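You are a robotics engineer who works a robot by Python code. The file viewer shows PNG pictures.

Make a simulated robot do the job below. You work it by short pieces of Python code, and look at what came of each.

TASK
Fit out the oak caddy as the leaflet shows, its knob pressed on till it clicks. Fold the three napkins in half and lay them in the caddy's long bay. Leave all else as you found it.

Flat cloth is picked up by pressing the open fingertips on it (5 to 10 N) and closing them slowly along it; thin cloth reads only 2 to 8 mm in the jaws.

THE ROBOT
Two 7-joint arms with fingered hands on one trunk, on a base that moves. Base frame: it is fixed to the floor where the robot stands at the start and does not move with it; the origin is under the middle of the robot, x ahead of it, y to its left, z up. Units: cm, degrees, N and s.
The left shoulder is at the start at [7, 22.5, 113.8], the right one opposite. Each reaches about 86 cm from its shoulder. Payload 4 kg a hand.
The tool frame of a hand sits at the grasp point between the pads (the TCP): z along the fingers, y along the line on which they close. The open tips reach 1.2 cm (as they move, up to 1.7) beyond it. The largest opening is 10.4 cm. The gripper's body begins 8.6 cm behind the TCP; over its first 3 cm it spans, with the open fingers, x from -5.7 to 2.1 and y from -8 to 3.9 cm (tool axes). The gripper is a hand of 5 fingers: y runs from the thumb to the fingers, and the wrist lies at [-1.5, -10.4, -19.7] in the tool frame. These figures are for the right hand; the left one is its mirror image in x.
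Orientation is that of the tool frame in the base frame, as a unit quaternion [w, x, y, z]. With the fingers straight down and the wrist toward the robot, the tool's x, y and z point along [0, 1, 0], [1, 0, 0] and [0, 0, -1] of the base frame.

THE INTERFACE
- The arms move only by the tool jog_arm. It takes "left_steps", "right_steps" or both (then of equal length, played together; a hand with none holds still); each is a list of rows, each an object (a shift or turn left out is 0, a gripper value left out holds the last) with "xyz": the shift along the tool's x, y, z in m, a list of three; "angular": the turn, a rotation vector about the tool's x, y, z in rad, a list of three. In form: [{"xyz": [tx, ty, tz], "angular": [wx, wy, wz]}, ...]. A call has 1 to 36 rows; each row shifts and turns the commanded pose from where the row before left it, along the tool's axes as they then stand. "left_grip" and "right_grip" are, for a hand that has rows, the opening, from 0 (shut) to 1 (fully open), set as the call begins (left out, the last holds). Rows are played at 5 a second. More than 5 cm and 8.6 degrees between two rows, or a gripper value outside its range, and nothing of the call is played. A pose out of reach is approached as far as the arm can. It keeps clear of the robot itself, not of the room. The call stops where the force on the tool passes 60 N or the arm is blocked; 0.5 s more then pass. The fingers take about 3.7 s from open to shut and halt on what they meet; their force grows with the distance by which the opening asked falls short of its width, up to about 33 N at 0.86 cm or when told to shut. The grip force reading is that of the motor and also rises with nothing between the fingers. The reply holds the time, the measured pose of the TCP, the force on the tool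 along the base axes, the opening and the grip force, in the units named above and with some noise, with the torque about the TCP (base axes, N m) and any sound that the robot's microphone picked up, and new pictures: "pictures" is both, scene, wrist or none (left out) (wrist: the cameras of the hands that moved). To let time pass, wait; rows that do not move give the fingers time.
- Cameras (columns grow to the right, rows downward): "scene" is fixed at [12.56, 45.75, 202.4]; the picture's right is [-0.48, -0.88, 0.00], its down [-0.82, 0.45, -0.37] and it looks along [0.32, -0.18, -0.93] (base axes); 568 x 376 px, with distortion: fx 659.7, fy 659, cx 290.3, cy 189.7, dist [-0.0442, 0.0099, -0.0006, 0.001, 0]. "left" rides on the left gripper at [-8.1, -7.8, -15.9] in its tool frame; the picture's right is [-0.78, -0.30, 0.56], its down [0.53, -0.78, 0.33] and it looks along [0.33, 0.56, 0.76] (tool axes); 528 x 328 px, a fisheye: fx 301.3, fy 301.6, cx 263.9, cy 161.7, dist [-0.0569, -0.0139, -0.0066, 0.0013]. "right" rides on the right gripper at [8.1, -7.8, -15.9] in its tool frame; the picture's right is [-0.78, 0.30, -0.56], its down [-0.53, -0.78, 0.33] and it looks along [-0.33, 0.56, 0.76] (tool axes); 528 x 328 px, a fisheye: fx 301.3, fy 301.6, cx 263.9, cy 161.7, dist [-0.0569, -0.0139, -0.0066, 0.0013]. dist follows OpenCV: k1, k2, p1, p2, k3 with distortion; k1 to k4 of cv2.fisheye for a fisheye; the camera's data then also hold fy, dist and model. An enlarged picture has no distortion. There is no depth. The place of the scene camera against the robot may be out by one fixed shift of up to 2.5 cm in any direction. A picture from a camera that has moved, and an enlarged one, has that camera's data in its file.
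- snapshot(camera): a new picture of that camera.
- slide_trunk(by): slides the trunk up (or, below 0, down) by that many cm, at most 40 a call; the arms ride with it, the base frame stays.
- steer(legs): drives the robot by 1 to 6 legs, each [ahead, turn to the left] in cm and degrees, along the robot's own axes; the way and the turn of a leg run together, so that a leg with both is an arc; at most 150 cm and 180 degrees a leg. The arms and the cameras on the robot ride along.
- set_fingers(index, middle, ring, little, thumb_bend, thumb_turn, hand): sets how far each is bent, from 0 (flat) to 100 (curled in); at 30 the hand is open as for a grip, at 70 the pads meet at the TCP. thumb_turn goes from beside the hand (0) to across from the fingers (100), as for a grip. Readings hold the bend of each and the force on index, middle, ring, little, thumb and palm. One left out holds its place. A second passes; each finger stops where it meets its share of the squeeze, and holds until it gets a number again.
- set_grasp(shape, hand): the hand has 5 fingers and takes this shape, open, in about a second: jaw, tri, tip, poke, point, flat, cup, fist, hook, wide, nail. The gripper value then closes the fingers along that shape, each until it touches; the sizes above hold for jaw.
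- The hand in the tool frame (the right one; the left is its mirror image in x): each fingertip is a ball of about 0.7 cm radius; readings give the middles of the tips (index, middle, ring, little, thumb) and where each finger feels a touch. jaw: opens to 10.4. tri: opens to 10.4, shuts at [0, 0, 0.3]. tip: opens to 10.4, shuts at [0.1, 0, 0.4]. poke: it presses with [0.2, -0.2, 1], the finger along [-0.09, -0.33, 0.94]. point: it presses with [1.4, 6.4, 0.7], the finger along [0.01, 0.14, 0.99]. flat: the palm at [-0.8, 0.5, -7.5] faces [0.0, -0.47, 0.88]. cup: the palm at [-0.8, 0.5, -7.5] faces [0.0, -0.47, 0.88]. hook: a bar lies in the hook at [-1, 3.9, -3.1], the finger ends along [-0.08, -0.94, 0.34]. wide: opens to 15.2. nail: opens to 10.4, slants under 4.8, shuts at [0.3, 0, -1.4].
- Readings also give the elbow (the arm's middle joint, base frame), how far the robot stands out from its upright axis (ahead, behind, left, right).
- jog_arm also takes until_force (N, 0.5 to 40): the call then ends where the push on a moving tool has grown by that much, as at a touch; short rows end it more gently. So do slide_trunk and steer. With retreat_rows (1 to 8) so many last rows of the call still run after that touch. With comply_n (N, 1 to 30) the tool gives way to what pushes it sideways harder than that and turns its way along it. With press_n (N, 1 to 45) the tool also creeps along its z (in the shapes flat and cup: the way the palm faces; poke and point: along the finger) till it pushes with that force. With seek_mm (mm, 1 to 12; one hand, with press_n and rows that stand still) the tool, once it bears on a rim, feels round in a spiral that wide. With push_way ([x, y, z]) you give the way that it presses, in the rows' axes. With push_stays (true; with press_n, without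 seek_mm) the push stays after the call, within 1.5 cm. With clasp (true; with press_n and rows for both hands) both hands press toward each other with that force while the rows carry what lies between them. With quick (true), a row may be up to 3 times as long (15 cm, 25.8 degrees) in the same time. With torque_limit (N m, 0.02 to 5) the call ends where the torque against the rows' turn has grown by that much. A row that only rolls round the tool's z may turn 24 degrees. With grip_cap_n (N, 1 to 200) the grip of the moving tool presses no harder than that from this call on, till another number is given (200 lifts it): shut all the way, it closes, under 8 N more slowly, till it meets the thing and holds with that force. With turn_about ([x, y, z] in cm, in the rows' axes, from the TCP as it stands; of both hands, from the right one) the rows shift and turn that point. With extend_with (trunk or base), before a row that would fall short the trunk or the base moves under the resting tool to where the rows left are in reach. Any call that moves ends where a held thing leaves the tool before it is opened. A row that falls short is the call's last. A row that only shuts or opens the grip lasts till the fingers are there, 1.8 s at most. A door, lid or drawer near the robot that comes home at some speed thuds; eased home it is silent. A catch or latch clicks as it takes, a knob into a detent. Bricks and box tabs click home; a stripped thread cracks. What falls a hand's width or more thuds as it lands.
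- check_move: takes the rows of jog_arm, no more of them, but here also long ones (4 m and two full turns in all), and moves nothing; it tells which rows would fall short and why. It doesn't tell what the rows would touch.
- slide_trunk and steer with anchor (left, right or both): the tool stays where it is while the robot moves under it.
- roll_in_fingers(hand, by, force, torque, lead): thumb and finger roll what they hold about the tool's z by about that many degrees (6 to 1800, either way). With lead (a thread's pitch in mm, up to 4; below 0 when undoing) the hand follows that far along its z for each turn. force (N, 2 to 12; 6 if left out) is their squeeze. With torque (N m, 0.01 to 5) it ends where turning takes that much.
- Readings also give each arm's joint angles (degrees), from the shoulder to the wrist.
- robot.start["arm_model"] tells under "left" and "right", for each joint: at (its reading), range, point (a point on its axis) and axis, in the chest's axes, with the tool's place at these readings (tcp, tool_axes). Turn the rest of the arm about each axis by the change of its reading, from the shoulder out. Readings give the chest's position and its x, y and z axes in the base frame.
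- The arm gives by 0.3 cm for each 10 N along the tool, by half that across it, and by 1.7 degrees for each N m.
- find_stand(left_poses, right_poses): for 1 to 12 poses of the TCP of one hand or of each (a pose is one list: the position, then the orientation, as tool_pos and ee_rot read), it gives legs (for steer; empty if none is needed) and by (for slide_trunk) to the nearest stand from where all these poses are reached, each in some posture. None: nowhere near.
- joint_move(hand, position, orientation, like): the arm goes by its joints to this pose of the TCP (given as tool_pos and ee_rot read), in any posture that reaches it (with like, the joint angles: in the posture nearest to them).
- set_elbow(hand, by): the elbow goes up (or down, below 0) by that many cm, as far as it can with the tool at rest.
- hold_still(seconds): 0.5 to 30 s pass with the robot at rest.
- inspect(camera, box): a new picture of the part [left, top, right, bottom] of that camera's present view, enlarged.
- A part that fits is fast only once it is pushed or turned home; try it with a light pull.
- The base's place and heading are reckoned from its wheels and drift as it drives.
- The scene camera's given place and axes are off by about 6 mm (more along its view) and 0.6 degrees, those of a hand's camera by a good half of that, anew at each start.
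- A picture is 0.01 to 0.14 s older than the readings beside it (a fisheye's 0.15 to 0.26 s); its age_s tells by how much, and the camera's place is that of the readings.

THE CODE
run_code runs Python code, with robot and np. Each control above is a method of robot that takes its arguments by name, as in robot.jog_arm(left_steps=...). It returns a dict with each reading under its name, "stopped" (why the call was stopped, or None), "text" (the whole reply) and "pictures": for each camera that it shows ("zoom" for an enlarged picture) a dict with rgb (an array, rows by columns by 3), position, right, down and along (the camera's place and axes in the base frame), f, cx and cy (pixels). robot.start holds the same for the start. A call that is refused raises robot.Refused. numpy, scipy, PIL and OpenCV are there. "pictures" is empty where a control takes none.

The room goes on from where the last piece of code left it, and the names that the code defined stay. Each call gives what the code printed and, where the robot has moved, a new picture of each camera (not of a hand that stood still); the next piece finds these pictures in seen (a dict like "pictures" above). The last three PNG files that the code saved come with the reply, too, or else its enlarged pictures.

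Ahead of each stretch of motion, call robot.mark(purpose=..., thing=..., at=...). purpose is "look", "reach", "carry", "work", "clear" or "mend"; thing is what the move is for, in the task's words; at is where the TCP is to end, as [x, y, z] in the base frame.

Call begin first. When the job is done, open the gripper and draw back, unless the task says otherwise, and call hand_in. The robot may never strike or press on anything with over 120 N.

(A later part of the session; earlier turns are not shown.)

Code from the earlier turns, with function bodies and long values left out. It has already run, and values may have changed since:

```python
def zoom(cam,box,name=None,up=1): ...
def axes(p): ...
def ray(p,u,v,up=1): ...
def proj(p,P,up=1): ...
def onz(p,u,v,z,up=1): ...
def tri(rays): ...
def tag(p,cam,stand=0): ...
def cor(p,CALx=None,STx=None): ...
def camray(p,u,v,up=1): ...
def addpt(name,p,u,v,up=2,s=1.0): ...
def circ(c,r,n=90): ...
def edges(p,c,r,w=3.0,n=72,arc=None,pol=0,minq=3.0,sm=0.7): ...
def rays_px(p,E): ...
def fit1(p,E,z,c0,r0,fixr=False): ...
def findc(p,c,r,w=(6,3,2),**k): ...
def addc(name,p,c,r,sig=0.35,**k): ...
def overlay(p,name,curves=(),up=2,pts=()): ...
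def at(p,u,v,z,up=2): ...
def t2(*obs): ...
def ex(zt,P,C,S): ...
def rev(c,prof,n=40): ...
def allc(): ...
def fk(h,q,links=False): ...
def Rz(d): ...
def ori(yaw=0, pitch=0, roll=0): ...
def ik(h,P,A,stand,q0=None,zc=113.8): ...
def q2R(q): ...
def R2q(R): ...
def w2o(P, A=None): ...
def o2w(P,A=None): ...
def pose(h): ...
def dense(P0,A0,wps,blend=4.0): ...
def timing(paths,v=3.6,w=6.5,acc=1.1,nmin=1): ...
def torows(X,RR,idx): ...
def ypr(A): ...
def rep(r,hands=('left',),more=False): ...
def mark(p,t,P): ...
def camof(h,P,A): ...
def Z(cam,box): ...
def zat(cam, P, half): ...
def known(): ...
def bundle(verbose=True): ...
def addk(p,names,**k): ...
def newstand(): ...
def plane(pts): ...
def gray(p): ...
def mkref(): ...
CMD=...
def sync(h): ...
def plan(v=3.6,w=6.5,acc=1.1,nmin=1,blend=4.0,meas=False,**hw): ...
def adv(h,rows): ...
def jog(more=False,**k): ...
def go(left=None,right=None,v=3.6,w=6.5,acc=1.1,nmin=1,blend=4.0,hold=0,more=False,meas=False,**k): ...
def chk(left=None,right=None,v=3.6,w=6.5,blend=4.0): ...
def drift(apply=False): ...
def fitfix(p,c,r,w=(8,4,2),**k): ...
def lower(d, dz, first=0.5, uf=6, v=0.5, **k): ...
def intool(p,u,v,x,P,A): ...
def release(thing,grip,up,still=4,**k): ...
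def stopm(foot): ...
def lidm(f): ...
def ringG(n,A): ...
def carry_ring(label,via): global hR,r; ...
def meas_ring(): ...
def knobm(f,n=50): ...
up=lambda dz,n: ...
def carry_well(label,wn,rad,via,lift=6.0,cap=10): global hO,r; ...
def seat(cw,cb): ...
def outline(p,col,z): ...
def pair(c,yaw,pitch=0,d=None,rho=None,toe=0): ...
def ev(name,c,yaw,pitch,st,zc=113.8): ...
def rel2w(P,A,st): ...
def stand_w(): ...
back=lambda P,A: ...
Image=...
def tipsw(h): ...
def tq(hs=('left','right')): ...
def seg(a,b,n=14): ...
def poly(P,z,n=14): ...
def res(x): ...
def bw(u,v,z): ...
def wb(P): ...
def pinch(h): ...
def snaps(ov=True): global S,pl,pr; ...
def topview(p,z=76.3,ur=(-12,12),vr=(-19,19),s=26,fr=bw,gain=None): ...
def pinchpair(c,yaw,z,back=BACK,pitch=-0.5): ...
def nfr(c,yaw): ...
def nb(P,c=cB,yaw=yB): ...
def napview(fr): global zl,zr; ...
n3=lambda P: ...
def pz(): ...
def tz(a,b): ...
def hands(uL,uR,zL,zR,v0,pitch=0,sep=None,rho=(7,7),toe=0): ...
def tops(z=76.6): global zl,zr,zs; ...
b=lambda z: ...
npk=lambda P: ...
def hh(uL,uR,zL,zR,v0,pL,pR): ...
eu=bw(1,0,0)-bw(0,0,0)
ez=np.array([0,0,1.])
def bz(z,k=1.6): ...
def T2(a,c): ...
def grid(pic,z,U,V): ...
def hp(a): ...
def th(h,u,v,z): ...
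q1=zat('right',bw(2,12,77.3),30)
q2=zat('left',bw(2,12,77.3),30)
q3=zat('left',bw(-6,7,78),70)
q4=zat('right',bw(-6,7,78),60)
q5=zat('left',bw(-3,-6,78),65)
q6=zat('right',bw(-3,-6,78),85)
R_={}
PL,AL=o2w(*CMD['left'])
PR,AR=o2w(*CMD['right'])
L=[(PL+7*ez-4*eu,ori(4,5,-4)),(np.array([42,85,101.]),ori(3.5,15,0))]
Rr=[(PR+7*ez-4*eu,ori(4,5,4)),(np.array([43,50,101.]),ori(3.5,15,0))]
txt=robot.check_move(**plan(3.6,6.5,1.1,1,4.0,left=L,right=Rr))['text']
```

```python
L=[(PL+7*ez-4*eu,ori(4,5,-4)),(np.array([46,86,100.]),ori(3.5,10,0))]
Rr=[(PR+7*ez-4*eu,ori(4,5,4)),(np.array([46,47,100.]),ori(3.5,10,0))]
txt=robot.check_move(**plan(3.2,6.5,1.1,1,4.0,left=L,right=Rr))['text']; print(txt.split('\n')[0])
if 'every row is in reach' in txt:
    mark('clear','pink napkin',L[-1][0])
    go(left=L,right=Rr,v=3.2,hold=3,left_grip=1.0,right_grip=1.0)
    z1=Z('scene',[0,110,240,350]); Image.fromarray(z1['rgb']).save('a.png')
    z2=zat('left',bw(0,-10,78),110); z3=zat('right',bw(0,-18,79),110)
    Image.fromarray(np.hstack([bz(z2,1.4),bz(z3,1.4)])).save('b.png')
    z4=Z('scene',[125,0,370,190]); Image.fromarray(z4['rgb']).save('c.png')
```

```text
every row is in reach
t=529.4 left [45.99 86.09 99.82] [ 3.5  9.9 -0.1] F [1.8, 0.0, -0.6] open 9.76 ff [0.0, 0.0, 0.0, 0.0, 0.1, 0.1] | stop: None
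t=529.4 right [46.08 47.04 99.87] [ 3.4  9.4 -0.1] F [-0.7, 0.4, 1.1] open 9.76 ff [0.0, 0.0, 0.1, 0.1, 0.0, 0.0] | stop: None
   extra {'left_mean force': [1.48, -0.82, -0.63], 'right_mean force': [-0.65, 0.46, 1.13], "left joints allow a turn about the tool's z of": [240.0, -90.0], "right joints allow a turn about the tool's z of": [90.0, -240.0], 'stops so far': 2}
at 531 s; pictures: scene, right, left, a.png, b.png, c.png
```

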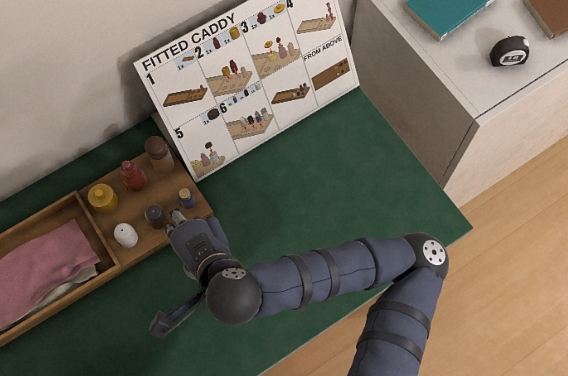

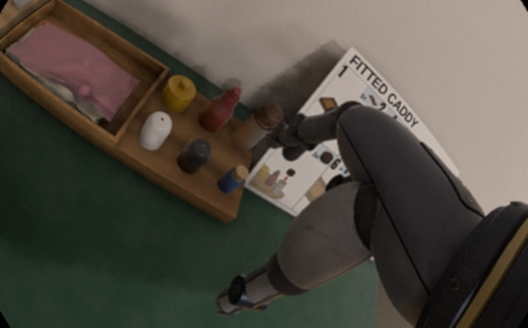

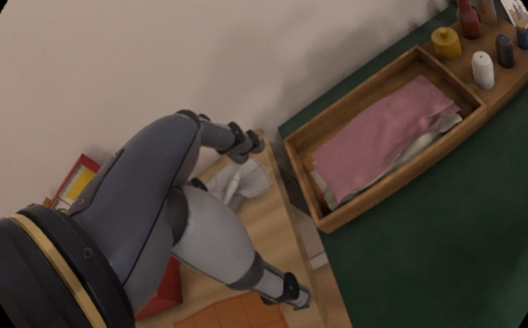

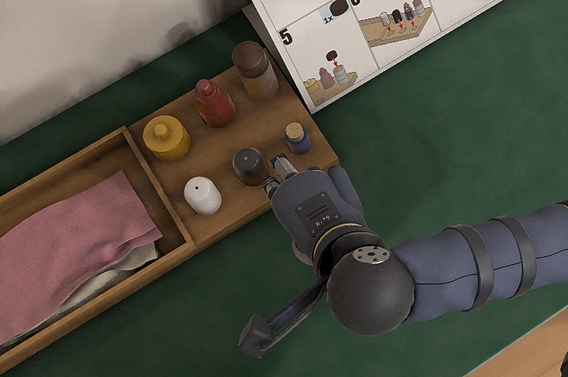

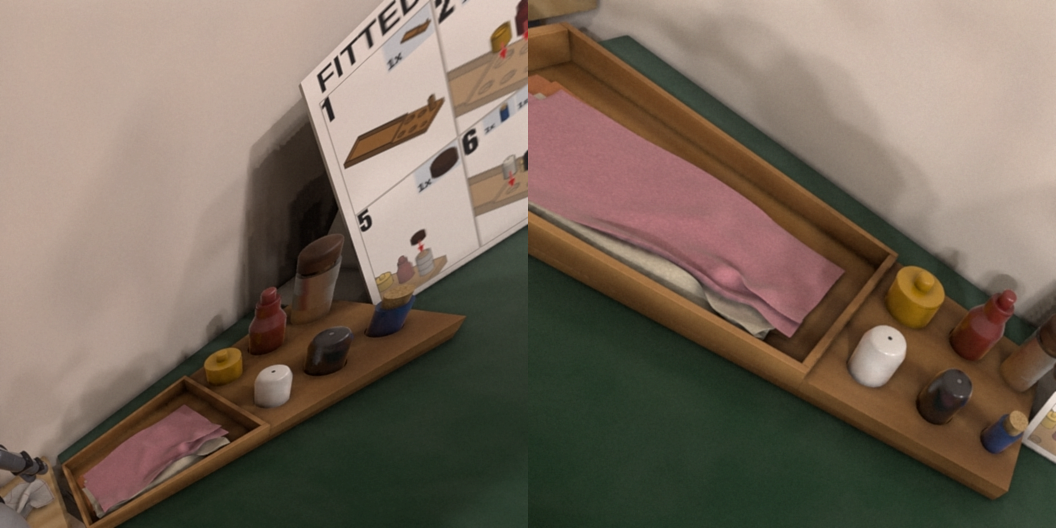

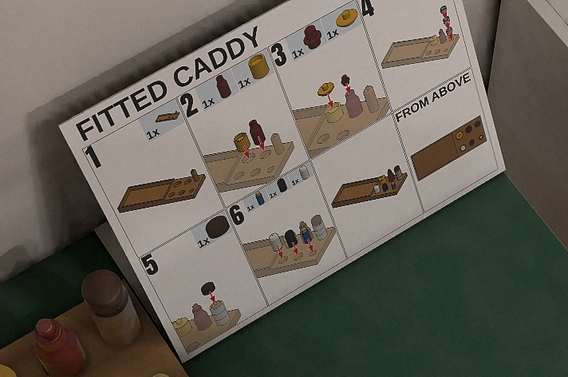

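```python
now=robot.snapshot(camera='scene')['pictures']['scene']['rgb']; st=robot.start['pictures']['scene']['rgb']
Image.fromarray(np.vstack([st,now])).resize((852,1128),Image.LANCZOS).save('a.png')
z3=zat('right',bw(1,-27,82),70); z4=Z('scene',[80,125,215,255])
Image.fromarray(bz(z3,1.5)).save('b.png'); Image.fromarray(bz(z4,1.2)).save('c.png')
```

```text
at 533 s; pictures: a.png, b.png, c.png
```

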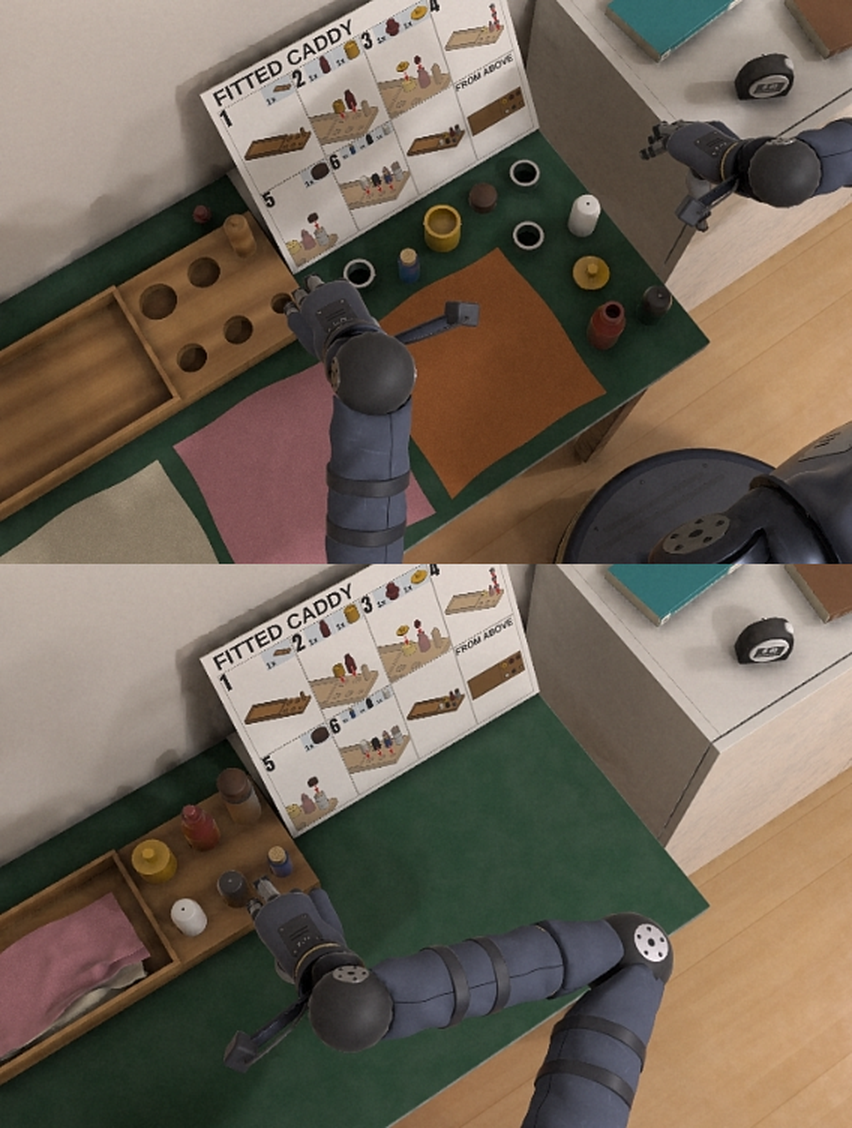

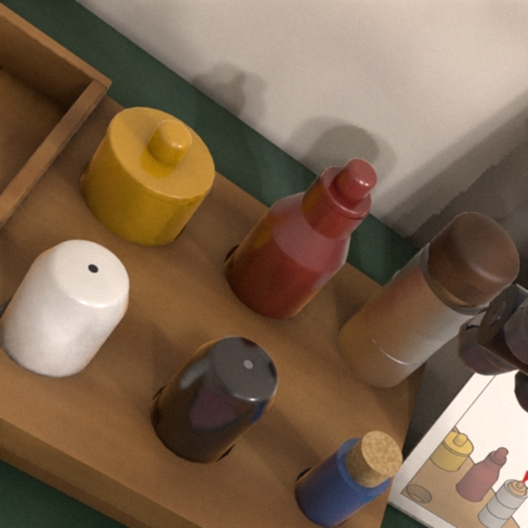

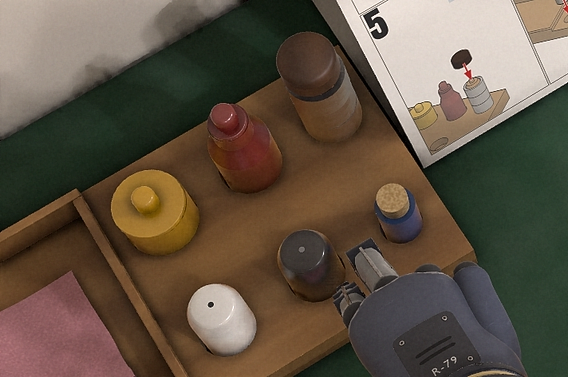

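Request:
hand_in()

```text
Handed in.
```

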